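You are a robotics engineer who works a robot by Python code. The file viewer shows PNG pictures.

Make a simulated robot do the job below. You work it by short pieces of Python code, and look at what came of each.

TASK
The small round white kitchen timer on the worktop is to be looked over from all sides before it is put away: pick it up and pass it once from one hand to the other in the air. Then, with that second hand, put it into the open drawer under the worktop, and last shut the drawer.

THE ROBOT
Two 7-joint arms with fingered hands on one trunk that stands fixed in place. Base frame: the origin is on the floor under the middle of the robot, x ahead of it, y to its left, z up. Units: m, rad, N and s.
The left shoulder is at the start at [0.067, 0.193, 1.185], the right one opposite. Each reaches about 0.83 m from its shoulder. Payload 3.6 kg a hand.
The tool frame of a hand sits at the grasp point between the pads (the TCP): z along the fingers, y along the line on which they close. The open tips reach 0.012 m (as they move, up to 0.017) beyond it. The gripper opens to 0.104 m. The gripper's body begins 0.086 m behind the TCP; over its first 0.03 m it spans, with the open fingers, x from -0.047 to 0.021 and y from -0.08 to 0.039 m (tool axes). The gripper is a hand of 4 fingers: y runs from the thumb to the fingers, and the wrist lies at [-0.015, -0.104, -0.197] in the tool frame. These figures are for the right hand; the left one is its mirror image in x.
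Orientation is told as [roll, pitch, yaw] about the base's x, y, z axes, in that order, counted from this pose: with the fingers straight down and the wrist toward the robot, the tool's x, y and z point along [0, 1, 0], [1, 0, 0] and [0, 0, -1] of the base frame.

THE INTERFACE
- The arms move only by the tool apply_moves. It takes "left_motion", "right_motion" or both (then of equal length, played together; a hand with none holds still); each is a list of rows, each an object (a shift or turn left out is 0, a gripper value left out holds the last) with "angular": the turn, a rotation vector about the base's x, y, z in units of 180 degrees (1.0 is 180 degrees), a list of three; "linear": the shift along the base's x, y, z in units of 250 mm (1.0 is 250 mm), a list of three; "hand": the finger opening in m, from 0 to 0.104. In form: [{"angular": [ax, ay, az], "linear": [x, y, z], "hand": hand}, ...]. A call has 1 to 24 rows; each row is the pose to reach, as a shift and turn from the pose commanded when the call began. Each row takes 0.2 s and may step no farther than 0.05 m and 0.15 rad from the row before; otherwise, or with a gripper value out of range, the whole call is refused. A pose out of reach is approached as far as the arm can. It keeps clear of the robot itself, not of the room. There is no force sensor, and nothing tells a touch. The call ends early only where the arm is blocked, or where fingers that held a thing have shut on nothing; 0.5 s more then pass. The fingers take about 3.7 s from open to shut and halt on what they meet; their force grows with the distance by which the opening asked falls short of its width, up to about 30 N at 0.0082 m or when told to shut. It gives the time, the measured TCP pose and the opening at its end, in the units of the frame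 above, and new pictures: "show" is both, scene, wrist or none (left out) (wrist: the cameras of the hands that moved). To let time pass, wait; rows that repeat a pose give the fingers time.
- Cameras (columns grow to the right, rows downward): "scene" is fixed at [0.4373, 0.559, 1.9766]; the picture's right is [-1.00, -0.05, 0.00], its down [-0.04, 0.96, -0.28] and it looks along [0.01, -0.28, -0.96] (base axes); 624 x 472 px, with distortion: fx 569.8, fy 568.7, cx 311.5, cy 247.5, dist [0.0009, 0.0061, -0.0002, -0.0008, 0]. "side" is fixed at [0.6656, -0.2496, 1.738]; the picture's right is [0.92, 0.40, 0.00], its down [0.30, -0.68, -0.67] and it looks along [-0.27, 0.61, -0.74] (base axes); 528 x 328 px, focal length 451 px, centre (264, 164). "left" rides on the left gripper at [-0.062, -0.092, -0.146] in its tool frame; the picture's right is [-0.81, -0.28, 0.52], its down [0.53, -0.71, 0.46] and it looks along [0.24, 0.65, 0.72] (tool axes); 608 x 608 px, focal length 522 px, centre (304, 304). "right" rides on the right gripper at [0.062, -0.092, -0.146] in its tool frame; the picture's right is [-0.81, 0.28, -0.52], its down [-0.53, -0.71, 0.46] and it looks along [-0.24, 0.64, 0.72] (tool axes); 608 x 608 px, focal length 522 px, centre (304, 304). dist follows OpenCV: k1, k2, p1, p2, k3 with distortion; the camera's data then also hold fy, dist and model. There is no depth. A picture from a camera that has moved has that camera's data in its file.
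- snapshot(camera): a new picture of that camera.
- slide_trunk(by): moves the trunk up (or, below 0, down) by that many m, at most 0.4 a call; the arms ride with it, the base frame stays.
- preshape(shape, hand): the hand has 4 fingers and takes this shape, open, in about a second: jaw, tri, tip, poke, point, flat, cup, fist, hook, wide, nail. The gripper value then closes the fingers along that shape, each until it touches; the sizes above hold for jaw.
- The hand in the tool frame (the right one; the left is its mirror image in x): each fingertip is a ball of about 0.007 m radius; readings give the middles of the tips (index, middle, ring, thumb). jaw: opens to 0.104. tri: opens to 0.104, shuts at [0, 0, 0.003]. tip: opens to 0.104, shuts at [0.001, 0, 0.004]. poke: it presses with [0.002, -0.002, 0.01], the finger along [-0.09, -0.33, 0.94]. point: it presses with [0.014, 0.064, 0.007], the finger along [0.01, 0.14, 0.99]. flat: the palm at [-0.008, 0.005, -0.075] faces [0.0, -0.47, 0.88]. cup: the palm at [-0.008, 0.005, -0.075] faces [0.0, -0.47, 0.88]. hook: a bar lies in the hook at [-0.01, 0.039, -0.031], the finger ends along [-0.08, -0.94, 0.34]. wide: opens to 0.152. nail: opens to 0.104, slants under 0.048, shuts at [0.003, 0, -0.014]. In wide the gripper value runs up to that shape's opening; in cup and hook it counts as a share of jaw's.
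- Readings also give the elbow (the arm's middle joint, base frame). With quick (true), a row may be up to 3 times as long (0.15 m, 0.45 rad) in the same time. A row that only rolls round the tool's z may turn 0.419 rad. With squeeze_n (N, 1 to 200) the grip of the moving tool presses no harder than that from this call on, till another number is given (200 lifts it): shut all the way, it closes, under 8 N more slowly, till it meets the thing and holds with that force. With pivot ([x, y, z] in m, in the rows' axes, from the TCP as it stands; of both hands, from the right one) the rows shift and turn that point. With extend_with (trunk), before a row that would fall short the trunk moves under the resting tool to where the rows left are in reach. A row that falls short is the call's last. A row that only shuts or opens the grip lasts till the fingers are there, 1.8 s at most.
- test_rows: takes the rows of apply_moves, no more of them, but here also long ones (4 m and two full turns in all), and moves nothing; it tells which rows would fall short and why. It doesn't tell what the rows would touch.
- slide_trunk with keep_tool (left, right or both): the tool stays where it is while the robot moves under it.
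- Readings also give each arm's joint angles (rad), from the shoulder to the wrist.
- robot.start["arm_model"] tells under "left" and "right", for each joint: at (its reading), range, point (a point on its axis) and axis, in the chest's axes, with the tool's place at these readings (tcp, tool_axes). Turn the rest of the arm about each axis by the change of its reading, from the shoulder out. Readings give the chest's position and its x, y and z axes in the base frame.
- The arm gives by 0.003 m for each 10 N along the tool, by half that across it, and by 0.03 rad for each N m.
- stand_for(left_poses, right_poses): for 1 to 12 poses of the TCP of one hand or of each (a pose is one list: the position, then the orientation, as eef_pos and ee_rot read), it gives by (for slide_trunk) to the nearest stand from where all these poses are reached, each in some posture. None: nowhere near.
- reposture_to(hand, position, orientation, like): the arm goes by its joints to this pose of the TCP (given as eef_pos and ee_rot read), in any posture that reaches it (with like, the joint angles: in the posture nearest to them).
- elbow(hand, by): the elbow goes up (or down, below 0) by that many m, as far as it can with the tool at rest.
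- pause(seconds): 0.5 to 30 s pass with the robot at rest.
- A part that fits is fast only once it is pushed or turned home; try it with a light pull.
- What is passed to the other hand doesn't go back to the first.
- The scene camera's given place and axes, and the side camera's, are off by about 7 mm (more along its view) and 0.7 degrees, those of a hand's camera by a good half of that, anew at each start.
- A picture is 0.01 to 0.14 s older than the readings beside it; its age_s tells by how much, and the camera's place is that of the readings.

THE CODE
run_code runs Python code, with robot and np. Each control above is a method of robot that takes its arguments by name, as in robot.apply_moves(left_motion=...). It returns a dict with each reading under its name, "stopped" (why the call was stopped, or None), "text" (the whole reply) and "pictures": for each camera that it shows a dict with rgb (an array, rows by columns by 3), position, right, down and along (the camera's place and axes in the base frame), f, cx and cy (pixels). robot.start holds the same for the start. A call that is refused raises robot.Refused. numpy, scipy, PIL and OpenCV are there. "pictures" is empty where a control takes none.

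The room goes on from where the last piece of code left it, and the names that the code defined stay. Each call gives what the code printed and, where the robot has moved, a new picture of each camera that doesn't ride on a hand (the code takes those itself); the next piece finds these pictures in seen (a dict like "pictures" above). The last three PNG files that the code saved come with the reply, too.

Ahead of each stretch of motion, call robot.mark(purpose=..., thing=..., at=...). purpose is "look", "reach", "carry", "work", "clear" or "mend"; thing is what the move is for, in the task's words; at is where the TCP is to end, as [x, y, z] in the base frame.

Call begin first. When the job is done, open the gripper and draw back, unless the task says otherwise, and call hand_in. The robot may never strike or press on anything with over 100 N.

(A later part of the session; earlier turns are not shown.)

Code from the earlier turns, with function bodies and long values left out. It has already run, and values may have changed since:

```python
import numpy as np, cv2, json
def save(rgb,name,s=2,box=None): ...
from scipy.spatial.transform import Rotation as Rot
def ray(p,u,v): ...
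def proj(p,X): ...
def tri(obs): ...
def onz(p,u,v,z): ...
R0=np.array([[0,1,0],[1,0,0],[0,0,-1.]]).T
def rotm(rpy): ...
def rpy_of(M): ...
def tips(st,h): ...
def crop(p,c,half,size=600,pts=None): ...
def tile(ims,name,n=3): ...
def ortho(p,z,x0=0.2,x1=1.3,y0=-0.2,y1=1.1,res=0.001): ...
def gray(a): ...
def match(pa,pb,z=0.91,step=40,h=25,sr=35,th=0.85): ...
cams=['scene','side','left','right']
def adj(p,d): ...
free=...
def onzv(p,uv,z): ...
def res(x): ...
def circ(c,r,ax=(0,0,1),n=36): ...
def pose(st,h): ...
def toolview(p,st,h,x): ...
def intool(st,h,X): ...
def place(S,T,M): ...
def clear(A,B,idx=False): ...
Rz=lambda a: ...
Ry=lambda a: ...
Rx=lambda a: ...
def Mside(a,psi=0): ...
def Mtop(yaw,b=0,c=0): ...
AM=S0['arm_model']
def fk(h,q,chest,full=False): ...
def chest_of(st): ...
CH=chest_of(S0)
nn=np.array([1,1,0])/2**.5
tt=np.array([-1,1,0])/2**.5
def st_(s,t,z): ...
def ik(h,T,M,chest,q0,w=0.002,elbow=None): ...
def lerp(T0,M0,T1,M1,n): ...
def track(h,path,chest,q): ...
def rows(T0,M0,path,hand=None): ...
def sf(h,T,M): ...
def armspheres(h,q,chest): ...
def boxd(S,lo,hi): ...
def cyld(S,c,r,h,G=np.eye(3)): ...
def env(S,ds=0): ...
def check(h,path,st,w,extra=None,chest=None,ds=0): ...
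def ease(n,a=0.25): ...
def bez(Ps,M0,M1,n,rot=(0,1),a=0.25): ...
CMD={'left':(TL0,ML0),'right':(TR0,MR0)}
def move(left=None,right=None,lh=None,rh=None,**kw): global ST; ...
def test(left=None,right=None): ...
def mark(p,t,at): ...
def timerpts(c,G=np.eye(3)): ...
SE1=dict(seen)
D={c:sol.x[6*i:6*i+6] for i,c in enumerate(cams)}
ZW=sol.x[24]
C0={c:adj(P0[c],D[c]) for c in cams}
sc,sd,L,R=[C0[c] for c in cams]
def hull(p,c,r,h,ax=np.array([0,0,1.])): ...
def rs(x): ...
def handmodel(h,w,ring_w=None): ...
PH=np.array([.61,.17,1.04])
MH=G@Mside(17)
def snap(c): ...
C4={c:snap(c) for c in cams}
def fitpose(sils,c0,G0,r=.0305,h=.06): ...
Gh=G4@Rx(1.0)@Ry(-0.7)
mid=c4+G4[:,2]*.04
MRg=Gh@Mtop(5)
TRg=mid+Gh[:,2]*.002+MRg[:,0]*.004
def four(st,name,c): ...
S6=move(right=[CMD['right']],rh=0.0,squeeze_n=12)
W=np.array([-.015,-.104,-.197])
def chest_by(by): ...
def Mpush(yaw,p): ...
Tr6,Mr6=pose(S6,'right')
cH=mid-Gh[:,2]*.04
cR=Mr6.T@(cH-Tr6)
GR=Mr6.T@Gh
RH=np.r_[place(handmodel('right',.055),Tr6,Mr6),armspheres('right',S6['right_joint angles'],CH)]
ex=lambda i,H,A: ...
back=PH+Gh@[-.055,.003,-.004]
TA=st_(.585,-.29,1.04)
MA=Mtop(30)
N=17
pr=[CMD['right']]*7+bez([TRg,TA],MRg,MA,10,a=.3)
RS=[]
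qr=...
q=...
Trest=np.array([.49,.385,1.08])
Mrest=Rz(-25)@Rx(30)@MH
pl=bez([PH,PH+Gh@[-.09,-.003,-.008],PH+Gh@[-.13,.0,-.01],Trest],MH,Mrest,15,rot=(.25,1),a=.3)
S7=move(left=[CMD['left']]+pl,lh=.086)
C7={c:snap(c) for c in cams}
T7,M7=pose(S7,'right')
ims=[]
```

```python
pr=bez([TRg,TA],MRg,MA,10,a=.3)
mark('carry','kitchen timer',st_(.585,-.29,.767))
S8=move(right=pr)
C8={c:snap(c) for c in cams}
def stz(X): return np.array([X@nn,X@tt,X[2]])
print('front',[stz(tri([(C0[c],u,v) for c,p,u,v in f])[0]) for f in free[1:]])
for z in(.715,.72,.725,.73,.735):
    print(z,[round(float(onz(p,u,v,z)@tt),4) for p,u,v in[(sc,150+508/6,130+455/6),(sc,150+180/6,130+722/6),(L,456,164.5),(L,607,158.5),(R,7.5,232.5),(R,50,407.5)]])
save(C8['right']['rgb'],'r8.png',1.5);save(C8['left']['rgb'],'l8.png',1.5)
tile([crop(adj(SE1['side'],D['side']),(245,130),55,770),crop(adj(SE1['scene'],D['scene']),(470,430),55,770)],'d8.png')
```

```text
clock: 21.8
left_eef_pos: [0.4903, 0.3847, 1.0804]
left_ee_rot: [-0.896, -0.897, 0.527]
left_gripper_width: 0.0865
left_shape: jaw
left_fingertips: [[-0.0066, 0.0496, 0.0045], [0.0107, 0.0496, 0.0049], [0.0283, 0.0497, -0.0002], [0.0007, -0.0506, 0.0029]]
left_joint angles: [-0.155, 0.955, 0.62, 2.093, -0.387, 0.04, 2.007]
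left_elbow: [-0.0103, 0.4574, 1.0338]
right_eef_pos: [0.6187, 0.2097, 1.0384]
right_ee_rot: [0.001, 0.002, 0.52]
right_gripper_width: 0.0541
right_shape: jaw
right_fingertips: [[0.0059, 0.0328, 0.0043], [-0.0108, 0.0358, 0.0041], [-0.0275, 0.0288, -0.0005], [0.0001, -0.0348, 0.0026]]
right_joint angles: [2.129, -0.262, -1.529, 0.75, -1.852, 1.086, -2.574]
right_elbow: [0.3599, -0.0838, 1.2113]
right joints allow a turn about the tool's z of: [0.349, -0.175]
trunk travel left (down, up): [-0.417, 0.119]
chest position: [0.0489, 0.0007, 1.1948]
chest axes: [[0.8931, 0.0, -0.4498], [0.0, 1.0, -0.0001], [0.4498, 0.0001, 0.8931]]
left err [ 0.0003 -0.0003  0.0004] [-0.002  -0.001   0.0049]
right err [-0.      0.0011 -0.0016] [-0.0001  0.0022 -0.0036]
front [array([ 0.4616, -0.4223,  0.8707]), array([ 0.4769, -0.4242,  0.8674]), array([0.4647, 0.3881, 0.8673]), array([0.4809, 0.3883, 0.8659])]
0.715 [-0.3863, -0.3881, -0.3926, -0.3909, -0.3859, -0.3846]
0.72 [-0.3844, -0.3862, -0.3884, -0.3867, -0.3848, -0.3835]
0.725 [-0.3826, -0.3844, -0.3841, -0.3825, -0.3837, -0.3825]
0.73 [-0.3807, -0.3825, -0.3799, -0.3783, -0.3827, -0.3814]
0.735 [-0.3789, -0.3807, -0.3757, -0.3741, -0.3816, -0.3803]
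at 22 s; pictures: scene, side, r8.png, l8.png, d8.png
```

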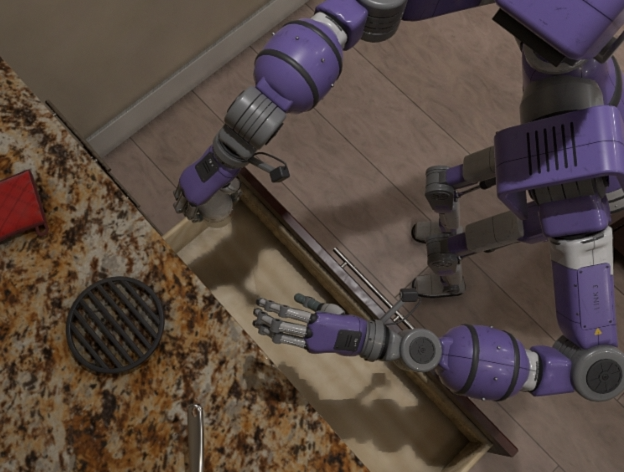

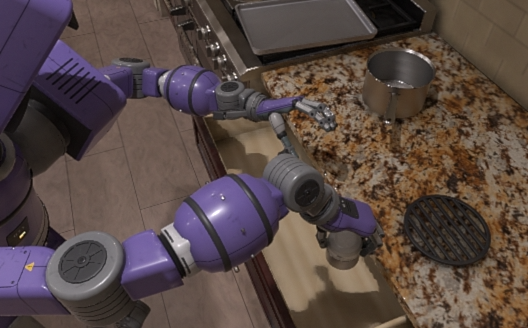

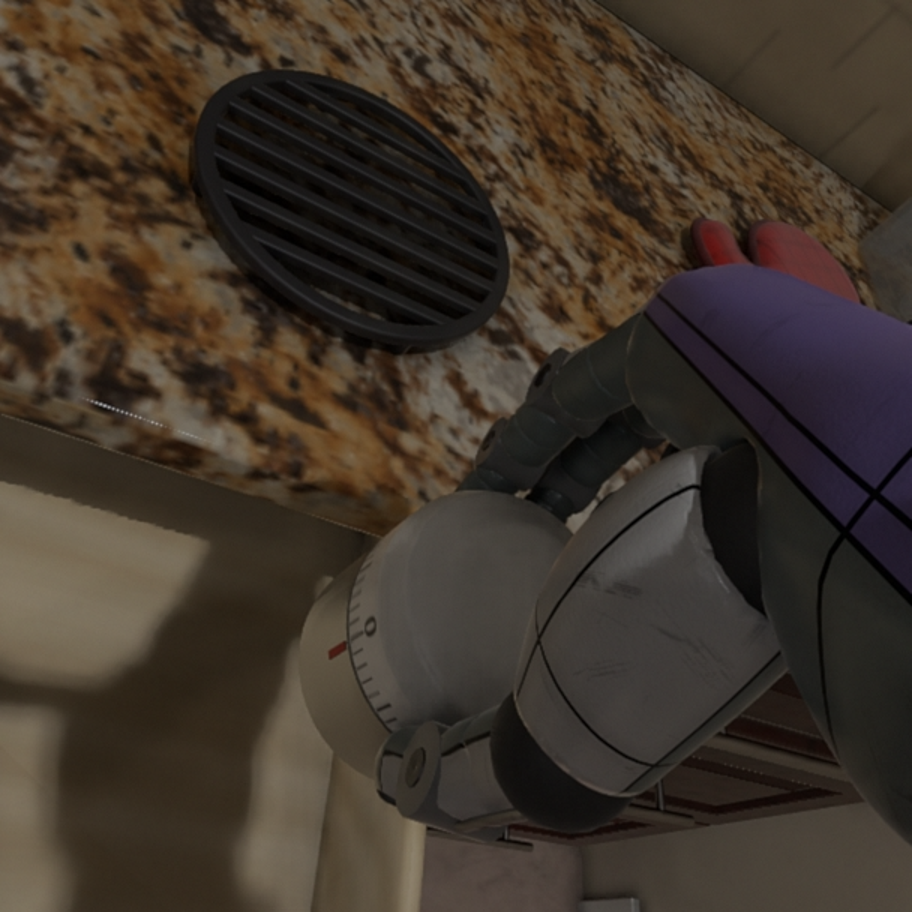

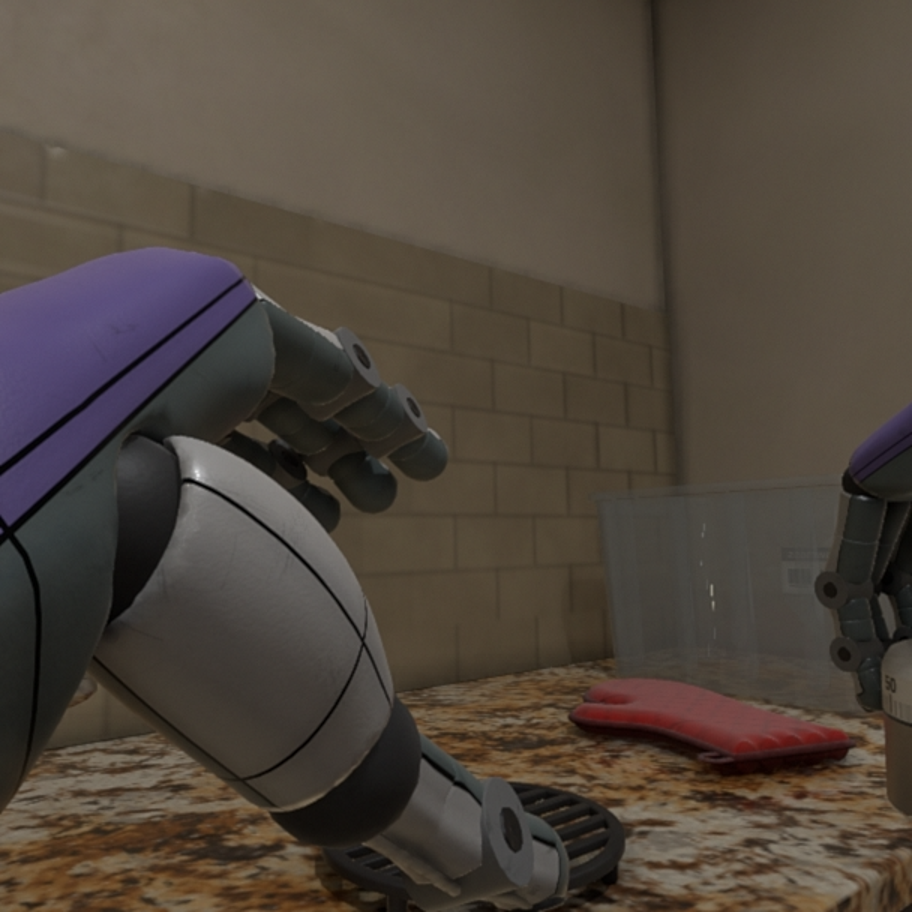

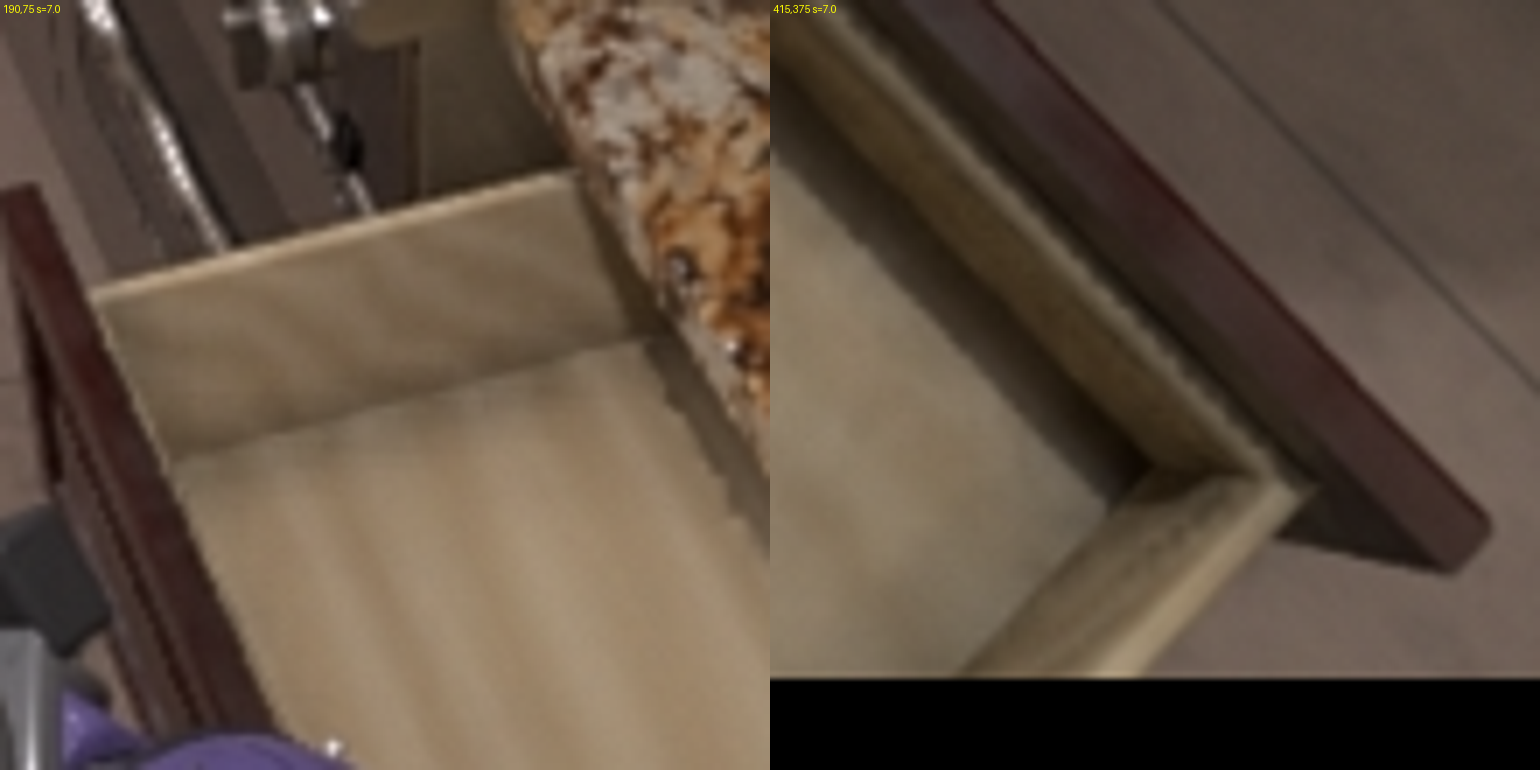

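```python
for z in(.72,.725,.73):
    print(z,[round(float(onz(p,u,v,z)@tt),4) for p,u,v in[(sc,415+(1105-770)/7,375+510/7),(sc,415+(965-770)/7,375+668/7),(sd,190+185/7,75+457/7),(sd,190+635/7,75+338/7)]])
S9=robot.slide_trunk(by=-0.09,keep_tool='left');print(S9['text']);print(stz(pose(S9,'right')[0]))
```

```text
0.72 [0.3468, 0.3486, 0.3552, 0.3537]
0.725 [0.3457, 0.3476, 0.3503, 0.3488]
0.73 [0.3447, 0.3465, 0.3453, 0.3438]
clock: 23.6
left_eef_pos: [0.4909, 0.3848, 1.0806]
left_ee_rot: [-0.897, -0.895, 0.528]
left_gripper_width: 0.0865
left_shape: jaw
left_fingertips: [[-0.0066, 0.0496, 0.0045], [0.0107, 0.0496, 0.0049], [0.0283, 0.0497, -0.0002], [0.0007, -0.0506, 0.0029]]
left_joint angles: [-0.471, 1.124, 1.119, 2.204, -0.262, -0.066, 2.178]
left_elbow: [-0.0051, 0.4847, 1.031]
right_eef_pos: [0.6194, 0.2096, 0.9503]
right_ee_rot: [0.001, 0.002, 0.524]
right_gripper_width: 0.0541
right_shape: jaw
right_fingertips: [[0.0059, 0.0328, 0.0043], [-0.0108, 0.0358, 0.0041], [-0.0275, 0.0288, -0.0005], [0.0001, -0.0348, 0.0026]]
right_joint angles: [2.262, -0.211, -1.583, 0.881, -1.833, 1.084, -2.482]
right_elbow: [0.3766, -0.0975, 1.1323]
trunk travel left (down, up): [-0.327, 0.209]
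chest position: [0.0666, -0.0002, 1.1067]
chest axes: [[0.84, 0.0, -0.5426], [0.0, 1.0, 0.0], [0.5426, 0.0, 0.84]]
[ 0.5862 -0.2898  0.9503]
at 24 s; pictures: scene, side
```

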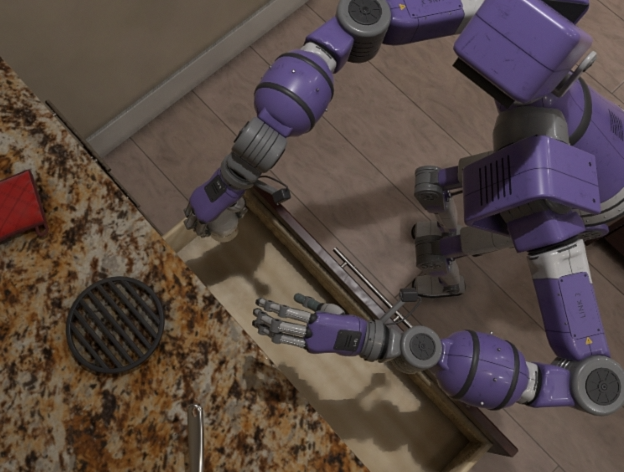

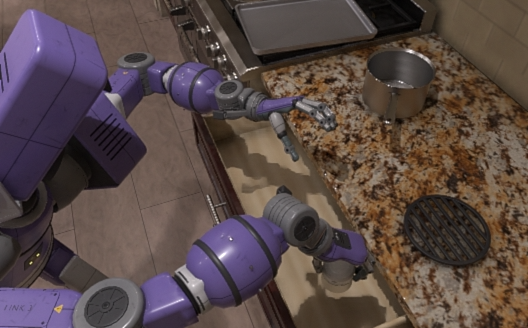

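```python
p=snap('scene')
def bright(p,g=2.2): q=dict(p);q['rgb']=(255*(p['rgb']/255.)**(1/g)).astype(np.uint8);return q
tile([crop(bright(p),(540,200),90,720),crop(bright(C4['scene']),(540,220),90,720)],'b9.png')
print([onz(sc,590,241,z) for z in(0,.1)])
CMD['right']=(TA+[0,0,-.09],MA)
CH9=chest_of(S9)
def chest_by(by):
    d=np.interp(-by,[0,.09,.2,.3,.4],[0,.0177,.041,.067,.094]);return (CH[0]+[d,0,by],Ry(-by*68)@CH[1])
check('right',lerp(TA+[0,0,-.09],MA,st_(.585,-.29,.767),MA,10),S9,.08,chest=chest_by(-.22))
```

```text
[array([-0.5667, -0.0996,  0.    ]), array([-0.5153, -0.0661,  0.1   ])]
{'h_top': (0.038, 5), 'h_front': (0.015, 9), 'h_inner': (0.029, 9), 'h_side': (0.037, 8), 'h_floor': (0.031, 9), 'a_front': (0.038, 9)} ikerr 0.0 margin 0.19 q [ 2.34 -0.14 -1.63  1.1  -1.97  1.06 -2.29] elbow [ 0.415 -0.119  0.973]
at 24 s; pictures: b9.png
```

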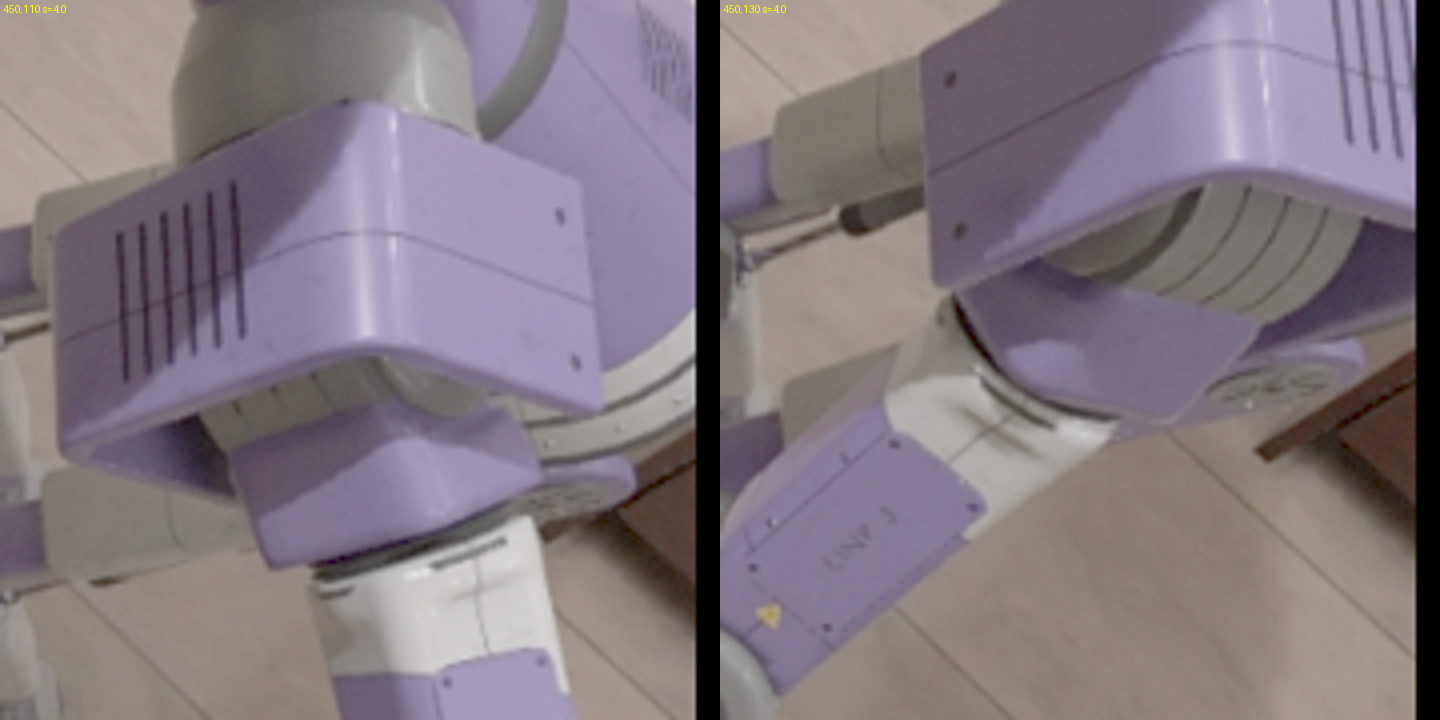

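```python
def ik(h,T,M,chest,q0,w=None,elbow=None):
    rg=np.array(AM[h]['range']);q=np.array(q0,float)
    def f(q):
        t,m=fk(h,q,chest);return np.r_[t-T,0.3*Rot.from_matrix(m@M.T).as_rotvec()]
    for it in range(40):
        e=f(q)
        if np.linalg.norm(e)<2e-4: break
        J=np.array([(f(q+1e-4*np.eye(7)[i])-e)/1e-4 for i in range(7)]).T
        Wt=np.ones(7)
        for k in range(2):
            dq=-(Wt[:,None]*J.T)@np.linalg.solve((J*Wt)@J.T+1e-4*np.eye(6),e)
            room=np.where(dq>0,rg[:,1]-q,q-rg[:,0]);Wt=np.clip(room/.3,.001,1)
        q=np.clip(q+dq*min(1,.2/np.abs(dq).max()),rg[:,0],rg[:,1])
    return q,np.linalg.norm(f(q)),np.minimum(q-rg[:,0],rg[:,1]-q).min(),fk(h,q,chest,True)[2][3]
def Mpush(az,el,roll):
    ax=np.array([0,.6,.8]);B=np.c_[ax,[1,0,0],np.cross(ax,[1,0,0])]
    return Rz(az)@Ry(el)@Rx(roll)@B.T
for by in(-.17,-.2,-.23):
    ch=chest_by(by)
    q=ik('right',st_(.585,-.29,.92),MA,ch,S9['right_joint angles'])[0]
    for t in(-.3,-.22):
      for az,el,roll in((50,15,45),(50,15,80),(45,25,60)):
        M=Mpush(az,el,roll)
        q2=track('right',lerp(st_(.585,-.29,.92),MA,st_(.41,t,.78),M,8)+lerp(st_(.41,t,.78),M,st_(.70,t,.78),M,8),ch,q);print(by,t,az,el,roll,q2[0].round(2),q2[1:])
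def ont(p,u,v,t):
    o,d=ray(p,u,v);return stz(o+d*(t-o@tt)/(d@tt))
print('neighbour lower edge',[stz(onz(R,u/2,v/2,.695)) for u,v in[(113,529),(440,503)]],ont(R,113/2,529/2,-.428),'own lower corner',ont(R,190/2,920/2,-.423))
print('edge',[stz(onz(sc,u/2.5,v/2.5,ZW)) for u,v in[(410,598),(600,815),(922,1178)]])
save(bright(R)['rgb'],'rb.png',4,(0,150,380,500))
```

```text
-0.17 -0.3 50 15 45 [ 2.05 -0.38 -2.26  0.34 -2.09 -0.21 -1.36] (np.float64(0.0001), np.float64(0.0), array([ 0.3714, -0.0546,  0.94  ]))
-0.17 -0.3 50 15 80 [ 1.97 -0.4  -2.22  0.25 -2.25 -0.24 -0.67] (np.float64(0.0002), np.float64(0.0), array([ 0.3623, -0.0487,  0.9205]))
-0.17 -0.3 45 25 60 [ 1.96 -0.33 -1.5   0.45 -1.85  0.26 -2.08] (np.float64(0.0002), np.float64(0.0), array([ 0.3744, -0.0641,  0.934 ]))
-0.17 -0.22 50 15 45 [ 1.65 -0.4  -0.92  0.66 -2.51  0.27 -2.43] (np.float64(0.0001), np.float64(0.0), array([ 0.3415, -0.0503,  0.8728]))
-0.17 -0.22 50 15 80 [ 1.63 -0.38 -0.97  0.64 -2.47  0.22 -1.82] (np.float64(0.0002), np.float64(0.0), array([ 0.3397, -0.0545,  0.8657]))
-0.17 -0.22 45 25 60 [ 1.92 -0.35 -1.52  0.67 -2.53  0.39 -1.38] (np.float64(0.0195), np.float64(0.0), array([ 0.3683, -0.0575,  0.9244]))
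-0.2 -0.3 50 15 45 [ 2.11 -0.23 -1.84  0.63 -2.04 -0.01 -1.8 ] (np.float64(0.0001), np.float64(0.0), array([ 0.397 , -0.0936,  0.9241]))
-0.2 -0.3 50 15 80 [ 2.04 -0.22 -1.78  0.62 -2.09 -0.02 -1.23] (np.float64(0.0002), np.float64(0.0), array([ 0.3943, -0.0971,  0.9072]))
-0.2 -0.3 45 25 60 [ 2.09 -0.24 -1.63  0.65 -2.05  0.3  -1.68] (np.float64(0.0001), np.float64(0.02), array([ 0.3957, -0.0896,  0.9245]))
-0.2 -0.22 50 15 45 [ 1.66 -0.39 -0.83  0.81 -2.65  0.41 -2.37] (np.float64(0.0002), np.float64(0.0), array([ 0.3453, -0.0546,  0.8346]))
-0.2 -0.22 50 15 80 [ 1.61 -0.37 -0.83  0.81 -2.64  0.37 -1.8 ] (np.float64(0.0002), np.float64(0.0), array([ 0.3405, -0.0585,  0.8236]))
-0.2 -0.22 45 25 60 [ 1.97 -0.31 -1.43  0.8  -2.56  0.5  -1.39] (np.float64(0.0169), np.float64(0.0), array([ 0.3819, -0.0706,  0.8989]))
-0.23 -0.3 50 15 45 [ 2.13 -0.15 -1.61  0.79 -2.27  0.15 -1.77] (np.float64(0.0001), np.float64(0.0), array([ 0.4108, -0.1154,  0.8939]))
-0.23 -0.3 50 15 80 [ 2.04 -0.14 -1.53  0.79 -2.3   0.15 -1.25] (np.float64(0.0001), np.float64(0.0), array([ 0.4069, -0.1197,  0.8719]))
-0.23 -0.3 45 25 60 [ 2.15 -0.18 -1.55  0.79 -2.18  0.41 -1.58] (np.float64(0.0001), np.float64(0.09), array([ 0.4099, -0.106 ,  0.9033]))
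-0.23 -0.22 50 15 45 [ 1.68 -0.38 -0.78  0.93 -2.72  0.52 -2.33] (np.float64(0.0007), np.float64(0.0), array([ 0.3524, -0.0561,  0.8023]))
-0.23 -0.22 50 15 80 [ 1.62 -0.38 -0.75  0.94 -2.73  0.5  -1.79] (np.float64(0.0002), np.float64(0.0), array([ 0.3436, -0.0574,  0.7878]))
-0.23 -0.22 45 25 60 [ 2.02 -0.28 -1.35  0.91 -2.58  0.6  -1.42] (np.float64(0.0066), np.float64(0.0), array([ 0.3937, -0.0786,  0.8724]))
neighbour lower edge [array([ 0.7071, -0.4353,  0.695 ]), array([ 0.7096, -0.6711,  0.695 ])] [ 0.6925 -0.428   0.7205] own lower corner [ 0.4612 -0.423   0.6817]
edge [array([ 0.6874, -0.3544,  0.9101]), array([ 0.6898, -0.1248,  0.9101]), array([0.6914, 0.2205, 0.9101])]
at 24 s; pictures: rb.png
```

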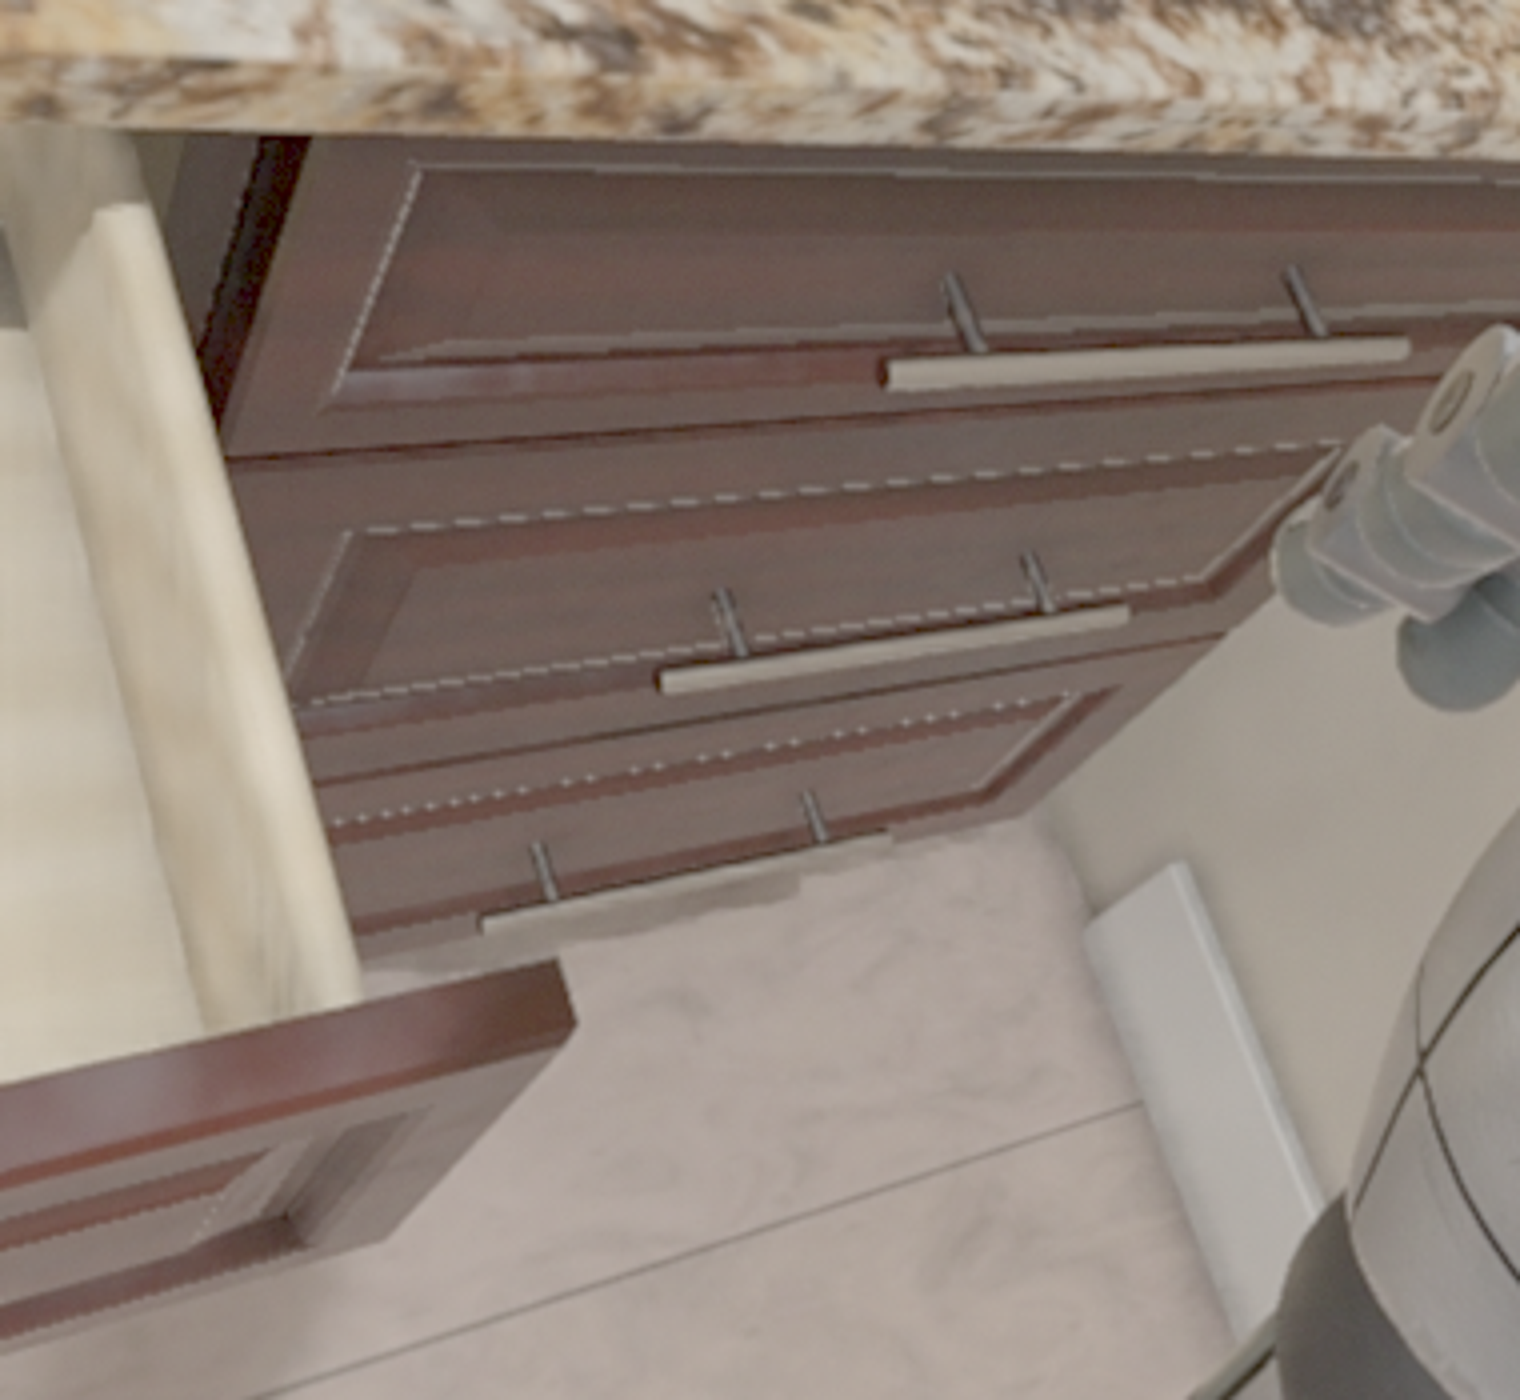

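```python
S10=robot.slide_trunk(by=-0.14,keep_tool='left');print(S10['text']);print(stz(pose(S10,'right')[0]))
C10={c:snap(c) for c in cams}
T10,M10=pose(S10,'right')
save(bright(C10['right'],1.5)['rgb'],'r10.png',1.5)
tile([crop(bright(C10[c],1.4),proj(C10[c],T10+[-.04,-.02,.06])[0],75,750,hull(C10[c],T10+M10@cR,.0305,.06,(M10@GR)[:,2])[::4,0]) for c in('scene','side')],'d10.png')
```

```text
clock: 27.9
left_eef_pos: [0.4906, 0.3851, 1.0807]
left_ee_rot: [-0.899, -0.896, 0.528]
left_gripper_width: 0.0865
left_shape: jaw
left_fingertips: [[-0.0066, 0.0496, 0.0045], [0.0107, 0.0496, 0.0049], [0.0283, 0.0497, -0.0002], [0.0007, -0.0506, 0.0029]]
left_joint angles: [-1.157, 1.077, 2.15, 2.201, 0.684, -0.045, 1.702]
left_elbow: [-0.0045, 0.4829, 1.0076]
right_eef_pos: [0.6185, 0.2093, 0.8097]
right_ee_rot: [0.001, 0.002, 0.524]
right_gripper_width: 0.054
right_shape: jaw
right_fingertips: [[0.0059, 0.0328, 0.0043], [-0.0112, 0.035, 0.0036], [-0.0275, 0.0288, -0.0005], [0.0001, -0.0348, 0.0026]]
right_joint angles: [2.403, -0.147, -1.597, 1.087, -1.883, 1.115, -2.33]
right_elbow: [0.4141, -0.1177, 0.9969]
trunk travel left (down, up): [-0.187, 0.349]
chest position: [0.0963, 0.0002, 0.9709]
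chest axes: [[0.7643, -0.0001, -0.6449], [0.0, 1.0, -0.0001], [0.6449, 0.0001, 0.7643]]
[ 0.5853 -0.2893  0.8097]
at 28 s; pictures: scene, side, r10.png, d10.png
```

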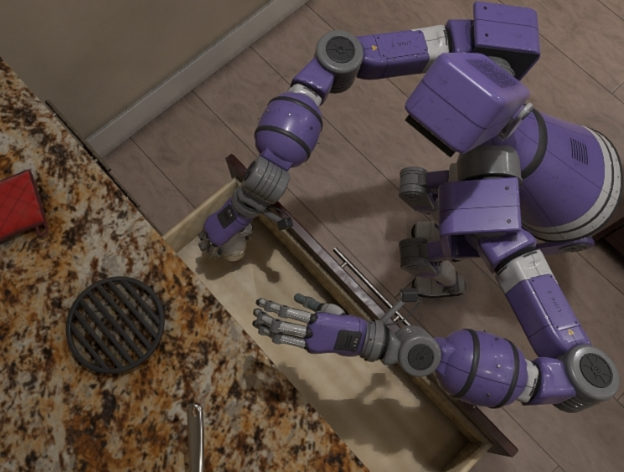

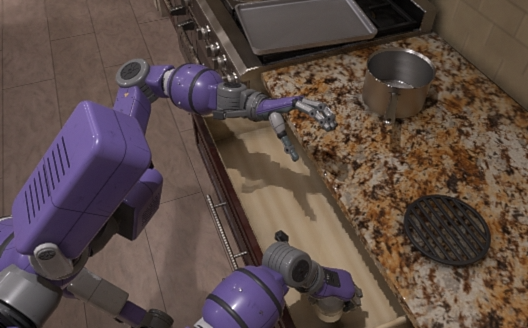

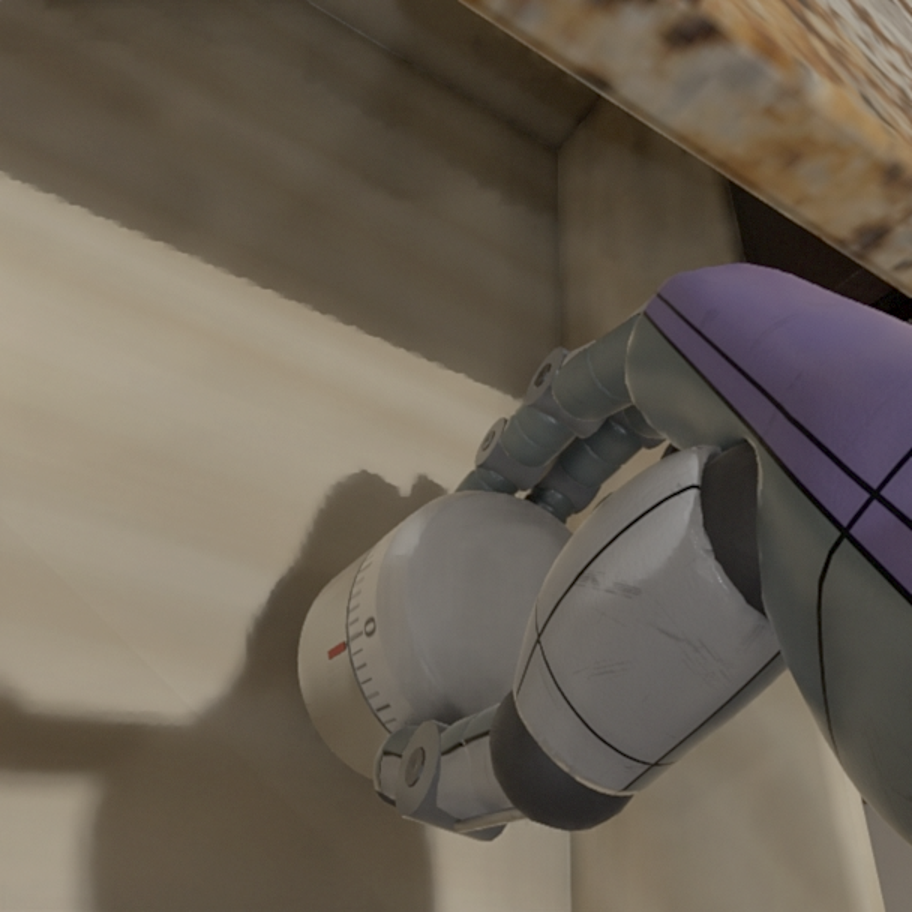

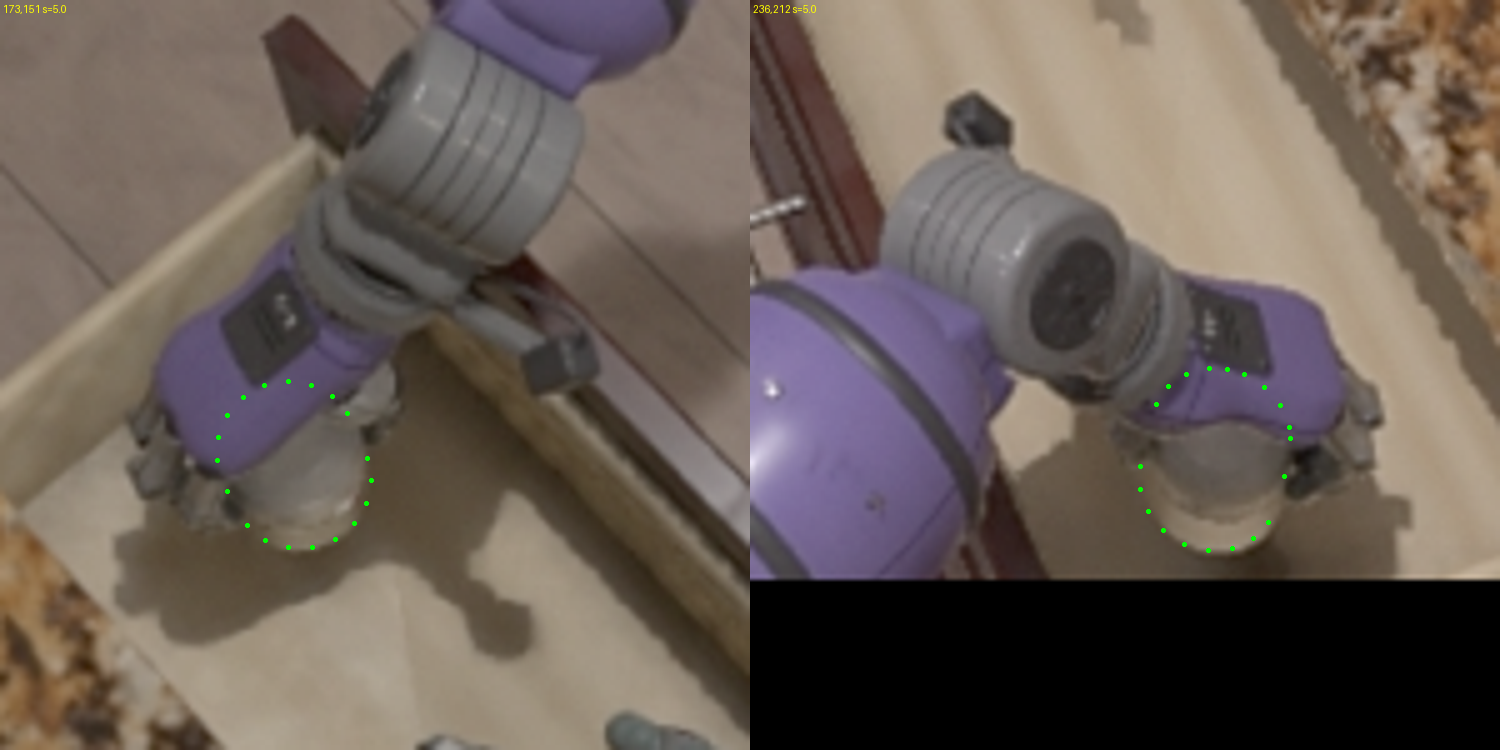

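```python
for z in(.72,.725,.73): print(z,[round(float(onz(C10['right'],u/1.5,v/1.5,z)@tt),4) for u,v in[(558,150),(560,330),(572,900)]])
CMD['right']=(T10,M10)
TP=st_(.595,-.29,.7665)
pr=bez([T10,st_(.595,-.29,.785),st_(.595,-.29,.773),TP],M10,MA,6,a=.35)
check('right',pr,S10,.08)
mark('carry','kitchen timer',TP)
S11=move(right=pr)
C11={c:snap(c) for c in cams}
save(bright(C11['right'],1.5)['rgb'],'r11.png',1.5)
```

```text
0.72 [-0.3901, -0.3888, -0.389]
0.725 [-0.3862, -0.3849, -0.3851]
0.73 [-0.3823, -0.381, -0.3813]
{'h_top': (0.044, 0), 'h_front': (0.022, 5), 'h_inner': (0.033, 5), 'h_side': (0.037, 3), 'h_floor': (0.03, 5), 'a_front': (0.038, 5)} ikerr 0.0001 margin 0.22 q [ 2.33 -0.18 -1.64  1.03 -1.93  1.05 -2.33] elbow [ 0.413 -0.108  0.973]
clock: 29.5
left_eef_pos: [0.4904, 0.385, 1.0805]
left_ee_rot: [-0.896, -0.897, 0.526]
left_gripper_width: 0.0865
left_shape: jaw
left_fingertips: [[-0.0066, 0.0496, 0.0045], [0.0107, 0.0496, 0.0049], [0.0283, 0.0497, -0.0002], [0.0007, -0.0506, 0.0029]]
left_joint angles: [-1.157, 1.077, 2.149, 2.201, 0.681, -0.047, 1.703]
left_elbow: [-0.0045, 0.4829, 1.0076]
right_eef_pos: [0.6251, 0.2159, 0.7672]
right_ee_rot: [-0.001, -0.003, 0.524]
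right_gripper_width: 0.054
right_shape: jaw
right_fingertips: [[0.0059, 0.0328, 0.0043], [-0.0112, 0.035, 0.0036], [-0.0275, 0.0288, -0.0005], [0.0001, -0.0348, 0.0026]]
right_joint angles: [2.332, -0.18, -1.644, 1.035, -1.936, 1.045, -2.321]
right_elbow: [0.4115, -0.1064, 0.974]
right joints allow a turn about the tool's z of: [0.524, -0.349]
trunk travel left (down, up): [-0.187, 0.349]
chest position: [0.096, 0.0001, 0.971]
chest axes: [[0.7645, 0.0, -0.6446], [0.0, 1.0, 0.0], [0.6446, 0.0, 0.7645]]
left err [0.0004 0.     0.0005] [-0.002  -0.001   0.0039]
right err [-0.0007  0.0002  0.0007] [ 0.0006 -0.0031  0.0004]
at 29 s; pictures: scene, side, r11.png
```

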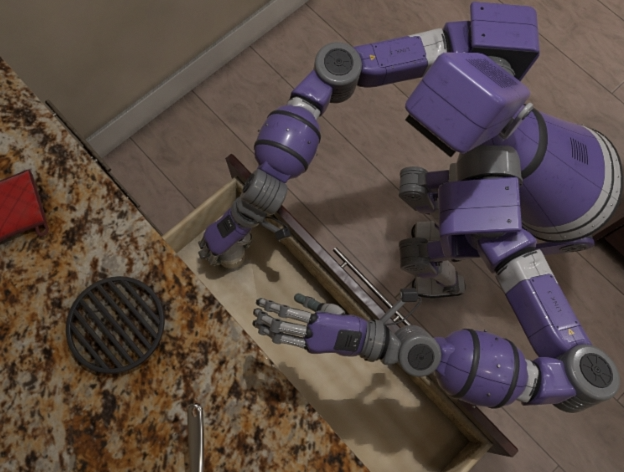

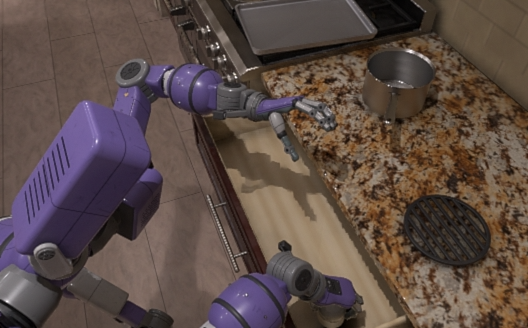

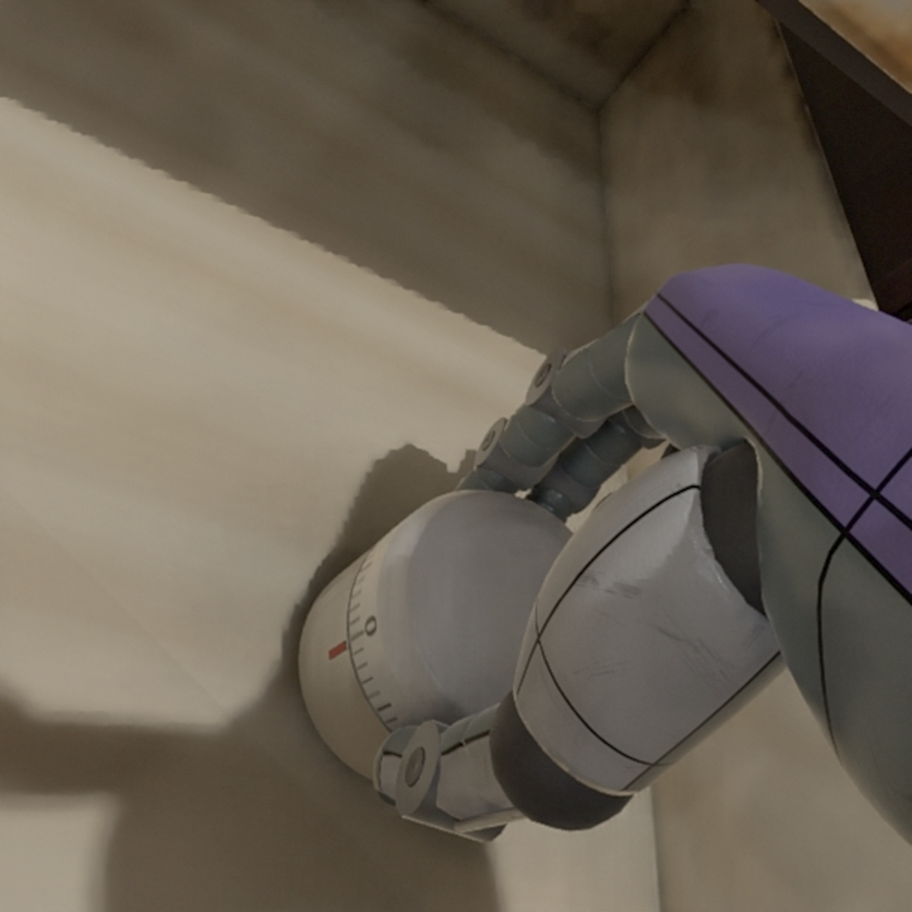

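```python
from scipy.interpolate import CubicSpline
CH11=chest_of(S11)
def Mp(d,roll):
    d=np.array(d,float);d/=np.linalg.norm(d);b=np.array([1,0,0.])-d[0]*d;b/=np.linalg.norm(b)
    return Rz(45)@Rx(roll)@np.c_[d,b,np.cross(d,b)].T
tipm=np.array([-.011,.054,.004])
def Tp(s,t,z,M): return st_(s-.007,t,z)-M@tipm
up=st_(.585,-.29,.90)
for d,roll,t,z in[((0,.6,.8),45,-.29,.785),((0,.6,.8),70,-.29,.785),((0.05,.55,.83),60,-.29,.785),((0.1,.55,.83),75,-.29,.785),((0.1,.6,.8),60,-.26,.785),((0.15,.6,.8),60,-.29,.785),((0.05,.5,.87),75,-.31,.785)]:
    M=Mp(d,roll)
    over=Tp(.42,t,.92,M)
    path=lerp(TP,MA,up,MA,2)+lerp(up,MA,over,M,8)+lerp(over,M,Tp(.44,t,z,M),M,3)+lerp(Tp(.44,t,z,M),M,Tp(.735,t,z,M),M,10)
    print(d,roll,t,'rot',np.degrees(Rot.from_matrix(M@MA.T).magnitude()).round(),'wrist',stz(path[-1][0]+M@W),track('right',path[:13],CH11,S11['right_joint angles']),track('right',path,CH11,S11['right_joint angles']))
    test(right=path)
```

```text
(0, 0.6, 0.8) 45 -0.29 rot 65.0 wrist [ 0.4724 -0.2887  0.7781] (array([ 0.6944,  0.2392, -0.6086,  2.2786, -2.8385,  0.5524, -2.4216]), np.float64(0.0125), np.float64(0.0), array([ 0.1334, -0.2502,  0.6509])) (array([ 1.4607, -0.358 , -0.6907,  0.9163, -2.7626,  0.1365, -2.4858]), np.float64(0.0125), np.float64(0.0), array([ 0.3244, -0.0657,  0.7666]))
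right hand would fall short: row 10 (row 10: joint 4, 5 at its end (1 is at the shoulder); short by 0.014 m and 0.07 rad; another posture of the arm reaches the last pose; with extend_with the robot looks for a place from which the rows are in reach)
right fingertips at the last pose, as now bent (base frame): [[0.695, 0.318, 0.786], [0.704, 0.309, 0.775], [0.707, 0.297, 0.761], [0.641, 0.312, 0.743]]
(0, 0.6, 0.8) 70 -0.29 rot 81.0 wrist [ 0.4724 -0.2859  0.7793] (array([ 0.683 ,  0.2207, -0.6037,  2.2841, -2.8336,  0.5645, -2.0089]), np.float64(0.0138), np.float64(0.0), array([ 0.1299, -0.2446,  0.6497])) (array([ 1.4514, -0.3681, -0.6761,  0.9234, -2.7659,  0.1458, -2.0679]), np.float64(0.0138), np.float64(0.0), array([ 0.3221, -0.0632,  0.7656]))
right hand would fall short: row 10 (row 10: joint 4, 5 at its end (1 is at the shoulder); short by 0.014 m and 0.087 rad; another posture of the arm reaches the last pose; with extend_with the robot looks for a place from which the rows are in reach)
right fingertips at the last pose, as now bent (base frame): [[0.697, 0.316, 0.796], [0.702, 0.312, 0.78], [0.699, 0.304, 0.764], [0.632, 0.321, 0.772]]
(0.05, 0.55, 0.83) 60 -0.29 rot 75.0 wrist [ 0.4733 -0.2677  0.7823] (array([ 0.4572, -0.1646, -0.4206,  2.3026, -2.6589,  0.7269, -2.7331]), np.float64(0.0191), np.float64(0.0), array([ 0.0635, -0.1296,  0.6549])) (array([ 1.4049, -0.4014, -0.5809,  0.9377, -2.8623,  0.17  , -2.27  ]), np.float64(0.0191), np.float64(0.0), array([ 0.3118, -0.0558,  0.7598]))
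right hand would fall short: row 9, 10, 11, 12, 13, 14, 15, 16, 17, 18, 19, 20, 21, 22, 23 (row 9: joint 5 at its end (1 is at the shoulder); short by 0.01 m and 0.07 rad; another posture of the arm reaches the last pose; with extend_with the robot looks for a place from which the rows are in reach)
right fingertips at the last pose, as now bent (base frame): [[0.696, 0.319, 0.793], [0.703, 0.312, 0.778], [0.701, 0.303, 0.762], [0.635, 0.325, 0.761]]
(0.1, 0.55, 0.83) 75 -0.29 rot 83.0 wrist [ 0.474  -0.2645  0.8004] (array([ 0.445 , -0.2607, -0.4065,  2.3419, -2.7412,  0.8697, -2.4858]), np.float64(0.027), np.float64(0.0), array([ 0.0618, -0.1009,  0.6625])) (array([ 1.4252, -0.4014, -0.5702,  0.9632, -2.8623,  0.2773, -1.9979]), np.float64(0.027), np.float64(0.0), array([ 0.316 , -0.0561,  0.764 ]))
right hand would fall short: row 10, 11, 12, 13, 14, 15, 16, 17, 18, 19, 20, 21, 22, 23 (row 10: joint 4, 5 at its end (1 is at the shoulder); short by 0.024 m and 0.157 rad; another posture of the arm reaches the last pose; with extend_with the robot looks for a place from which the rows are in reach)
right fingertips at the last pose, as now bent (base frame): [[0.699, 0.318, 0.799], [0.701, 0.313, 0.783], [0.697, 0.306, 0.766], [0.632, 0.329, 0.782]]
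(0.1, 0.6, 0.8) 60 -0.26 rot 71.0 wrist [ 0.4733 -0.2443  0.8007] (array([ 0.3842, -0.2882, -0.4644,  2.3553, -2.7625,  0.8694, -2.7859]), np.float64(0.0354), np.float64(0.0), array([ 0.0442, -0.0913,  0.6692])) (array([ 1.4124, -0.4014, -0.6247,  0.985 , -2.8623,  0.2886, -2.2221]), np.float64(0.0354), np.float64(0.0), array([ 0.3125, -0.0549,  0.7612]))
right hand would fall short: row 10, 11, 12, 13, 14, 15, 16, 17, 18, 19, 20, 21, 22, 23 (row 10: joint 4, 5 at its end (1 is at the shoulder); short by 0.029 m and 0.157 rad; another posture of the arm reaches the last pose; with extend_with the robot looks for a place from which the rows are in reach)
right fingertips at the last pose, as now bent (base frame): [[0.675, 0.34, 0.793], [0.681, 0.333, 0.779], [0.679, 0.322, 0.764], [0.612, 0.343, 0.764]]
(0.15, 0.6, 0.8) 60 -0.29 rot 70.0 wrist [ 0.4746 -0.268   0.8115] (array([ 0.4636, -0.2945, -0.3929,  2.36  , -2.7772,  0.9648, -2.7348]), np.float64(0.0227), np.float64(0.0), array([ 0.0682, -0.0912,  0.6647])) (array([ 1.4499, -0.4014, -0.5757,  0.9715, -2.8623,  0.3493, -2.2291]), np.float64(0.0227), np.float64(0.0), array([ 0.3206, -0.056 ,  0.7691]))
right hand would fall short: row 10, 11, 12, 13, 14, 15, 16, 17, 18, 19, 20, 21, 22, 23 (row 10: joint 4, 5 at its end (1 is at the shoulder); short by 0.016 m and 0.087 rad; another posture of the arm reaches the last pose; with extend_with the robot looks for a place from which the rows are in reach)
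right fingertips at the last pose, as now bent (base frame): [[0.697, 0.319, 0.794], [0.702, 0.312, 0.78], [0.7, 0.301, 0.765], [0.633, 0.323, 0.767]]
(0.05, 0.5, 0.87) 75 -0.31 rot 86.0 wrist [ 0.4751 -0.2722  0.7838] (array([ 0.4437, -0.2366, -0.3745,  2.2973, -2.6697,  0.7428, -2.5269]), np.float64(0.0183), np.float64(0.0), array([ 0.0612, -0.109 ,  0.6603])) (array([ 1.4103, -0.4014, -0.5246,  0.9172, -2.8623,  0.1595, -2.0511]), np.float64(0.0275), np.float64(0.0), array([ 0.3139, -0.0571,  0.7611]))
right hand would fall short: row 9, 10, 11, 12, 13, 14, 15, 16, 17, 18, 19, 20, 21, 22, 23 (row 9: joint 5 at its end (1 is at the shoulder); short by 0.01 m and 0.07 rad; another posture of the arm reaches the last pose; with extend_with the robot looks for a place from which the rows are in reach)
right fingertips at the last pose, as now bent (base frame): [[0.712, 0.304, 0.798], [0.716, 0.3, 0.782], [0.712, 0.294, 0.765], [0.648, 0.319, 0.779]]
at 29 s; pictures: scene, side
```

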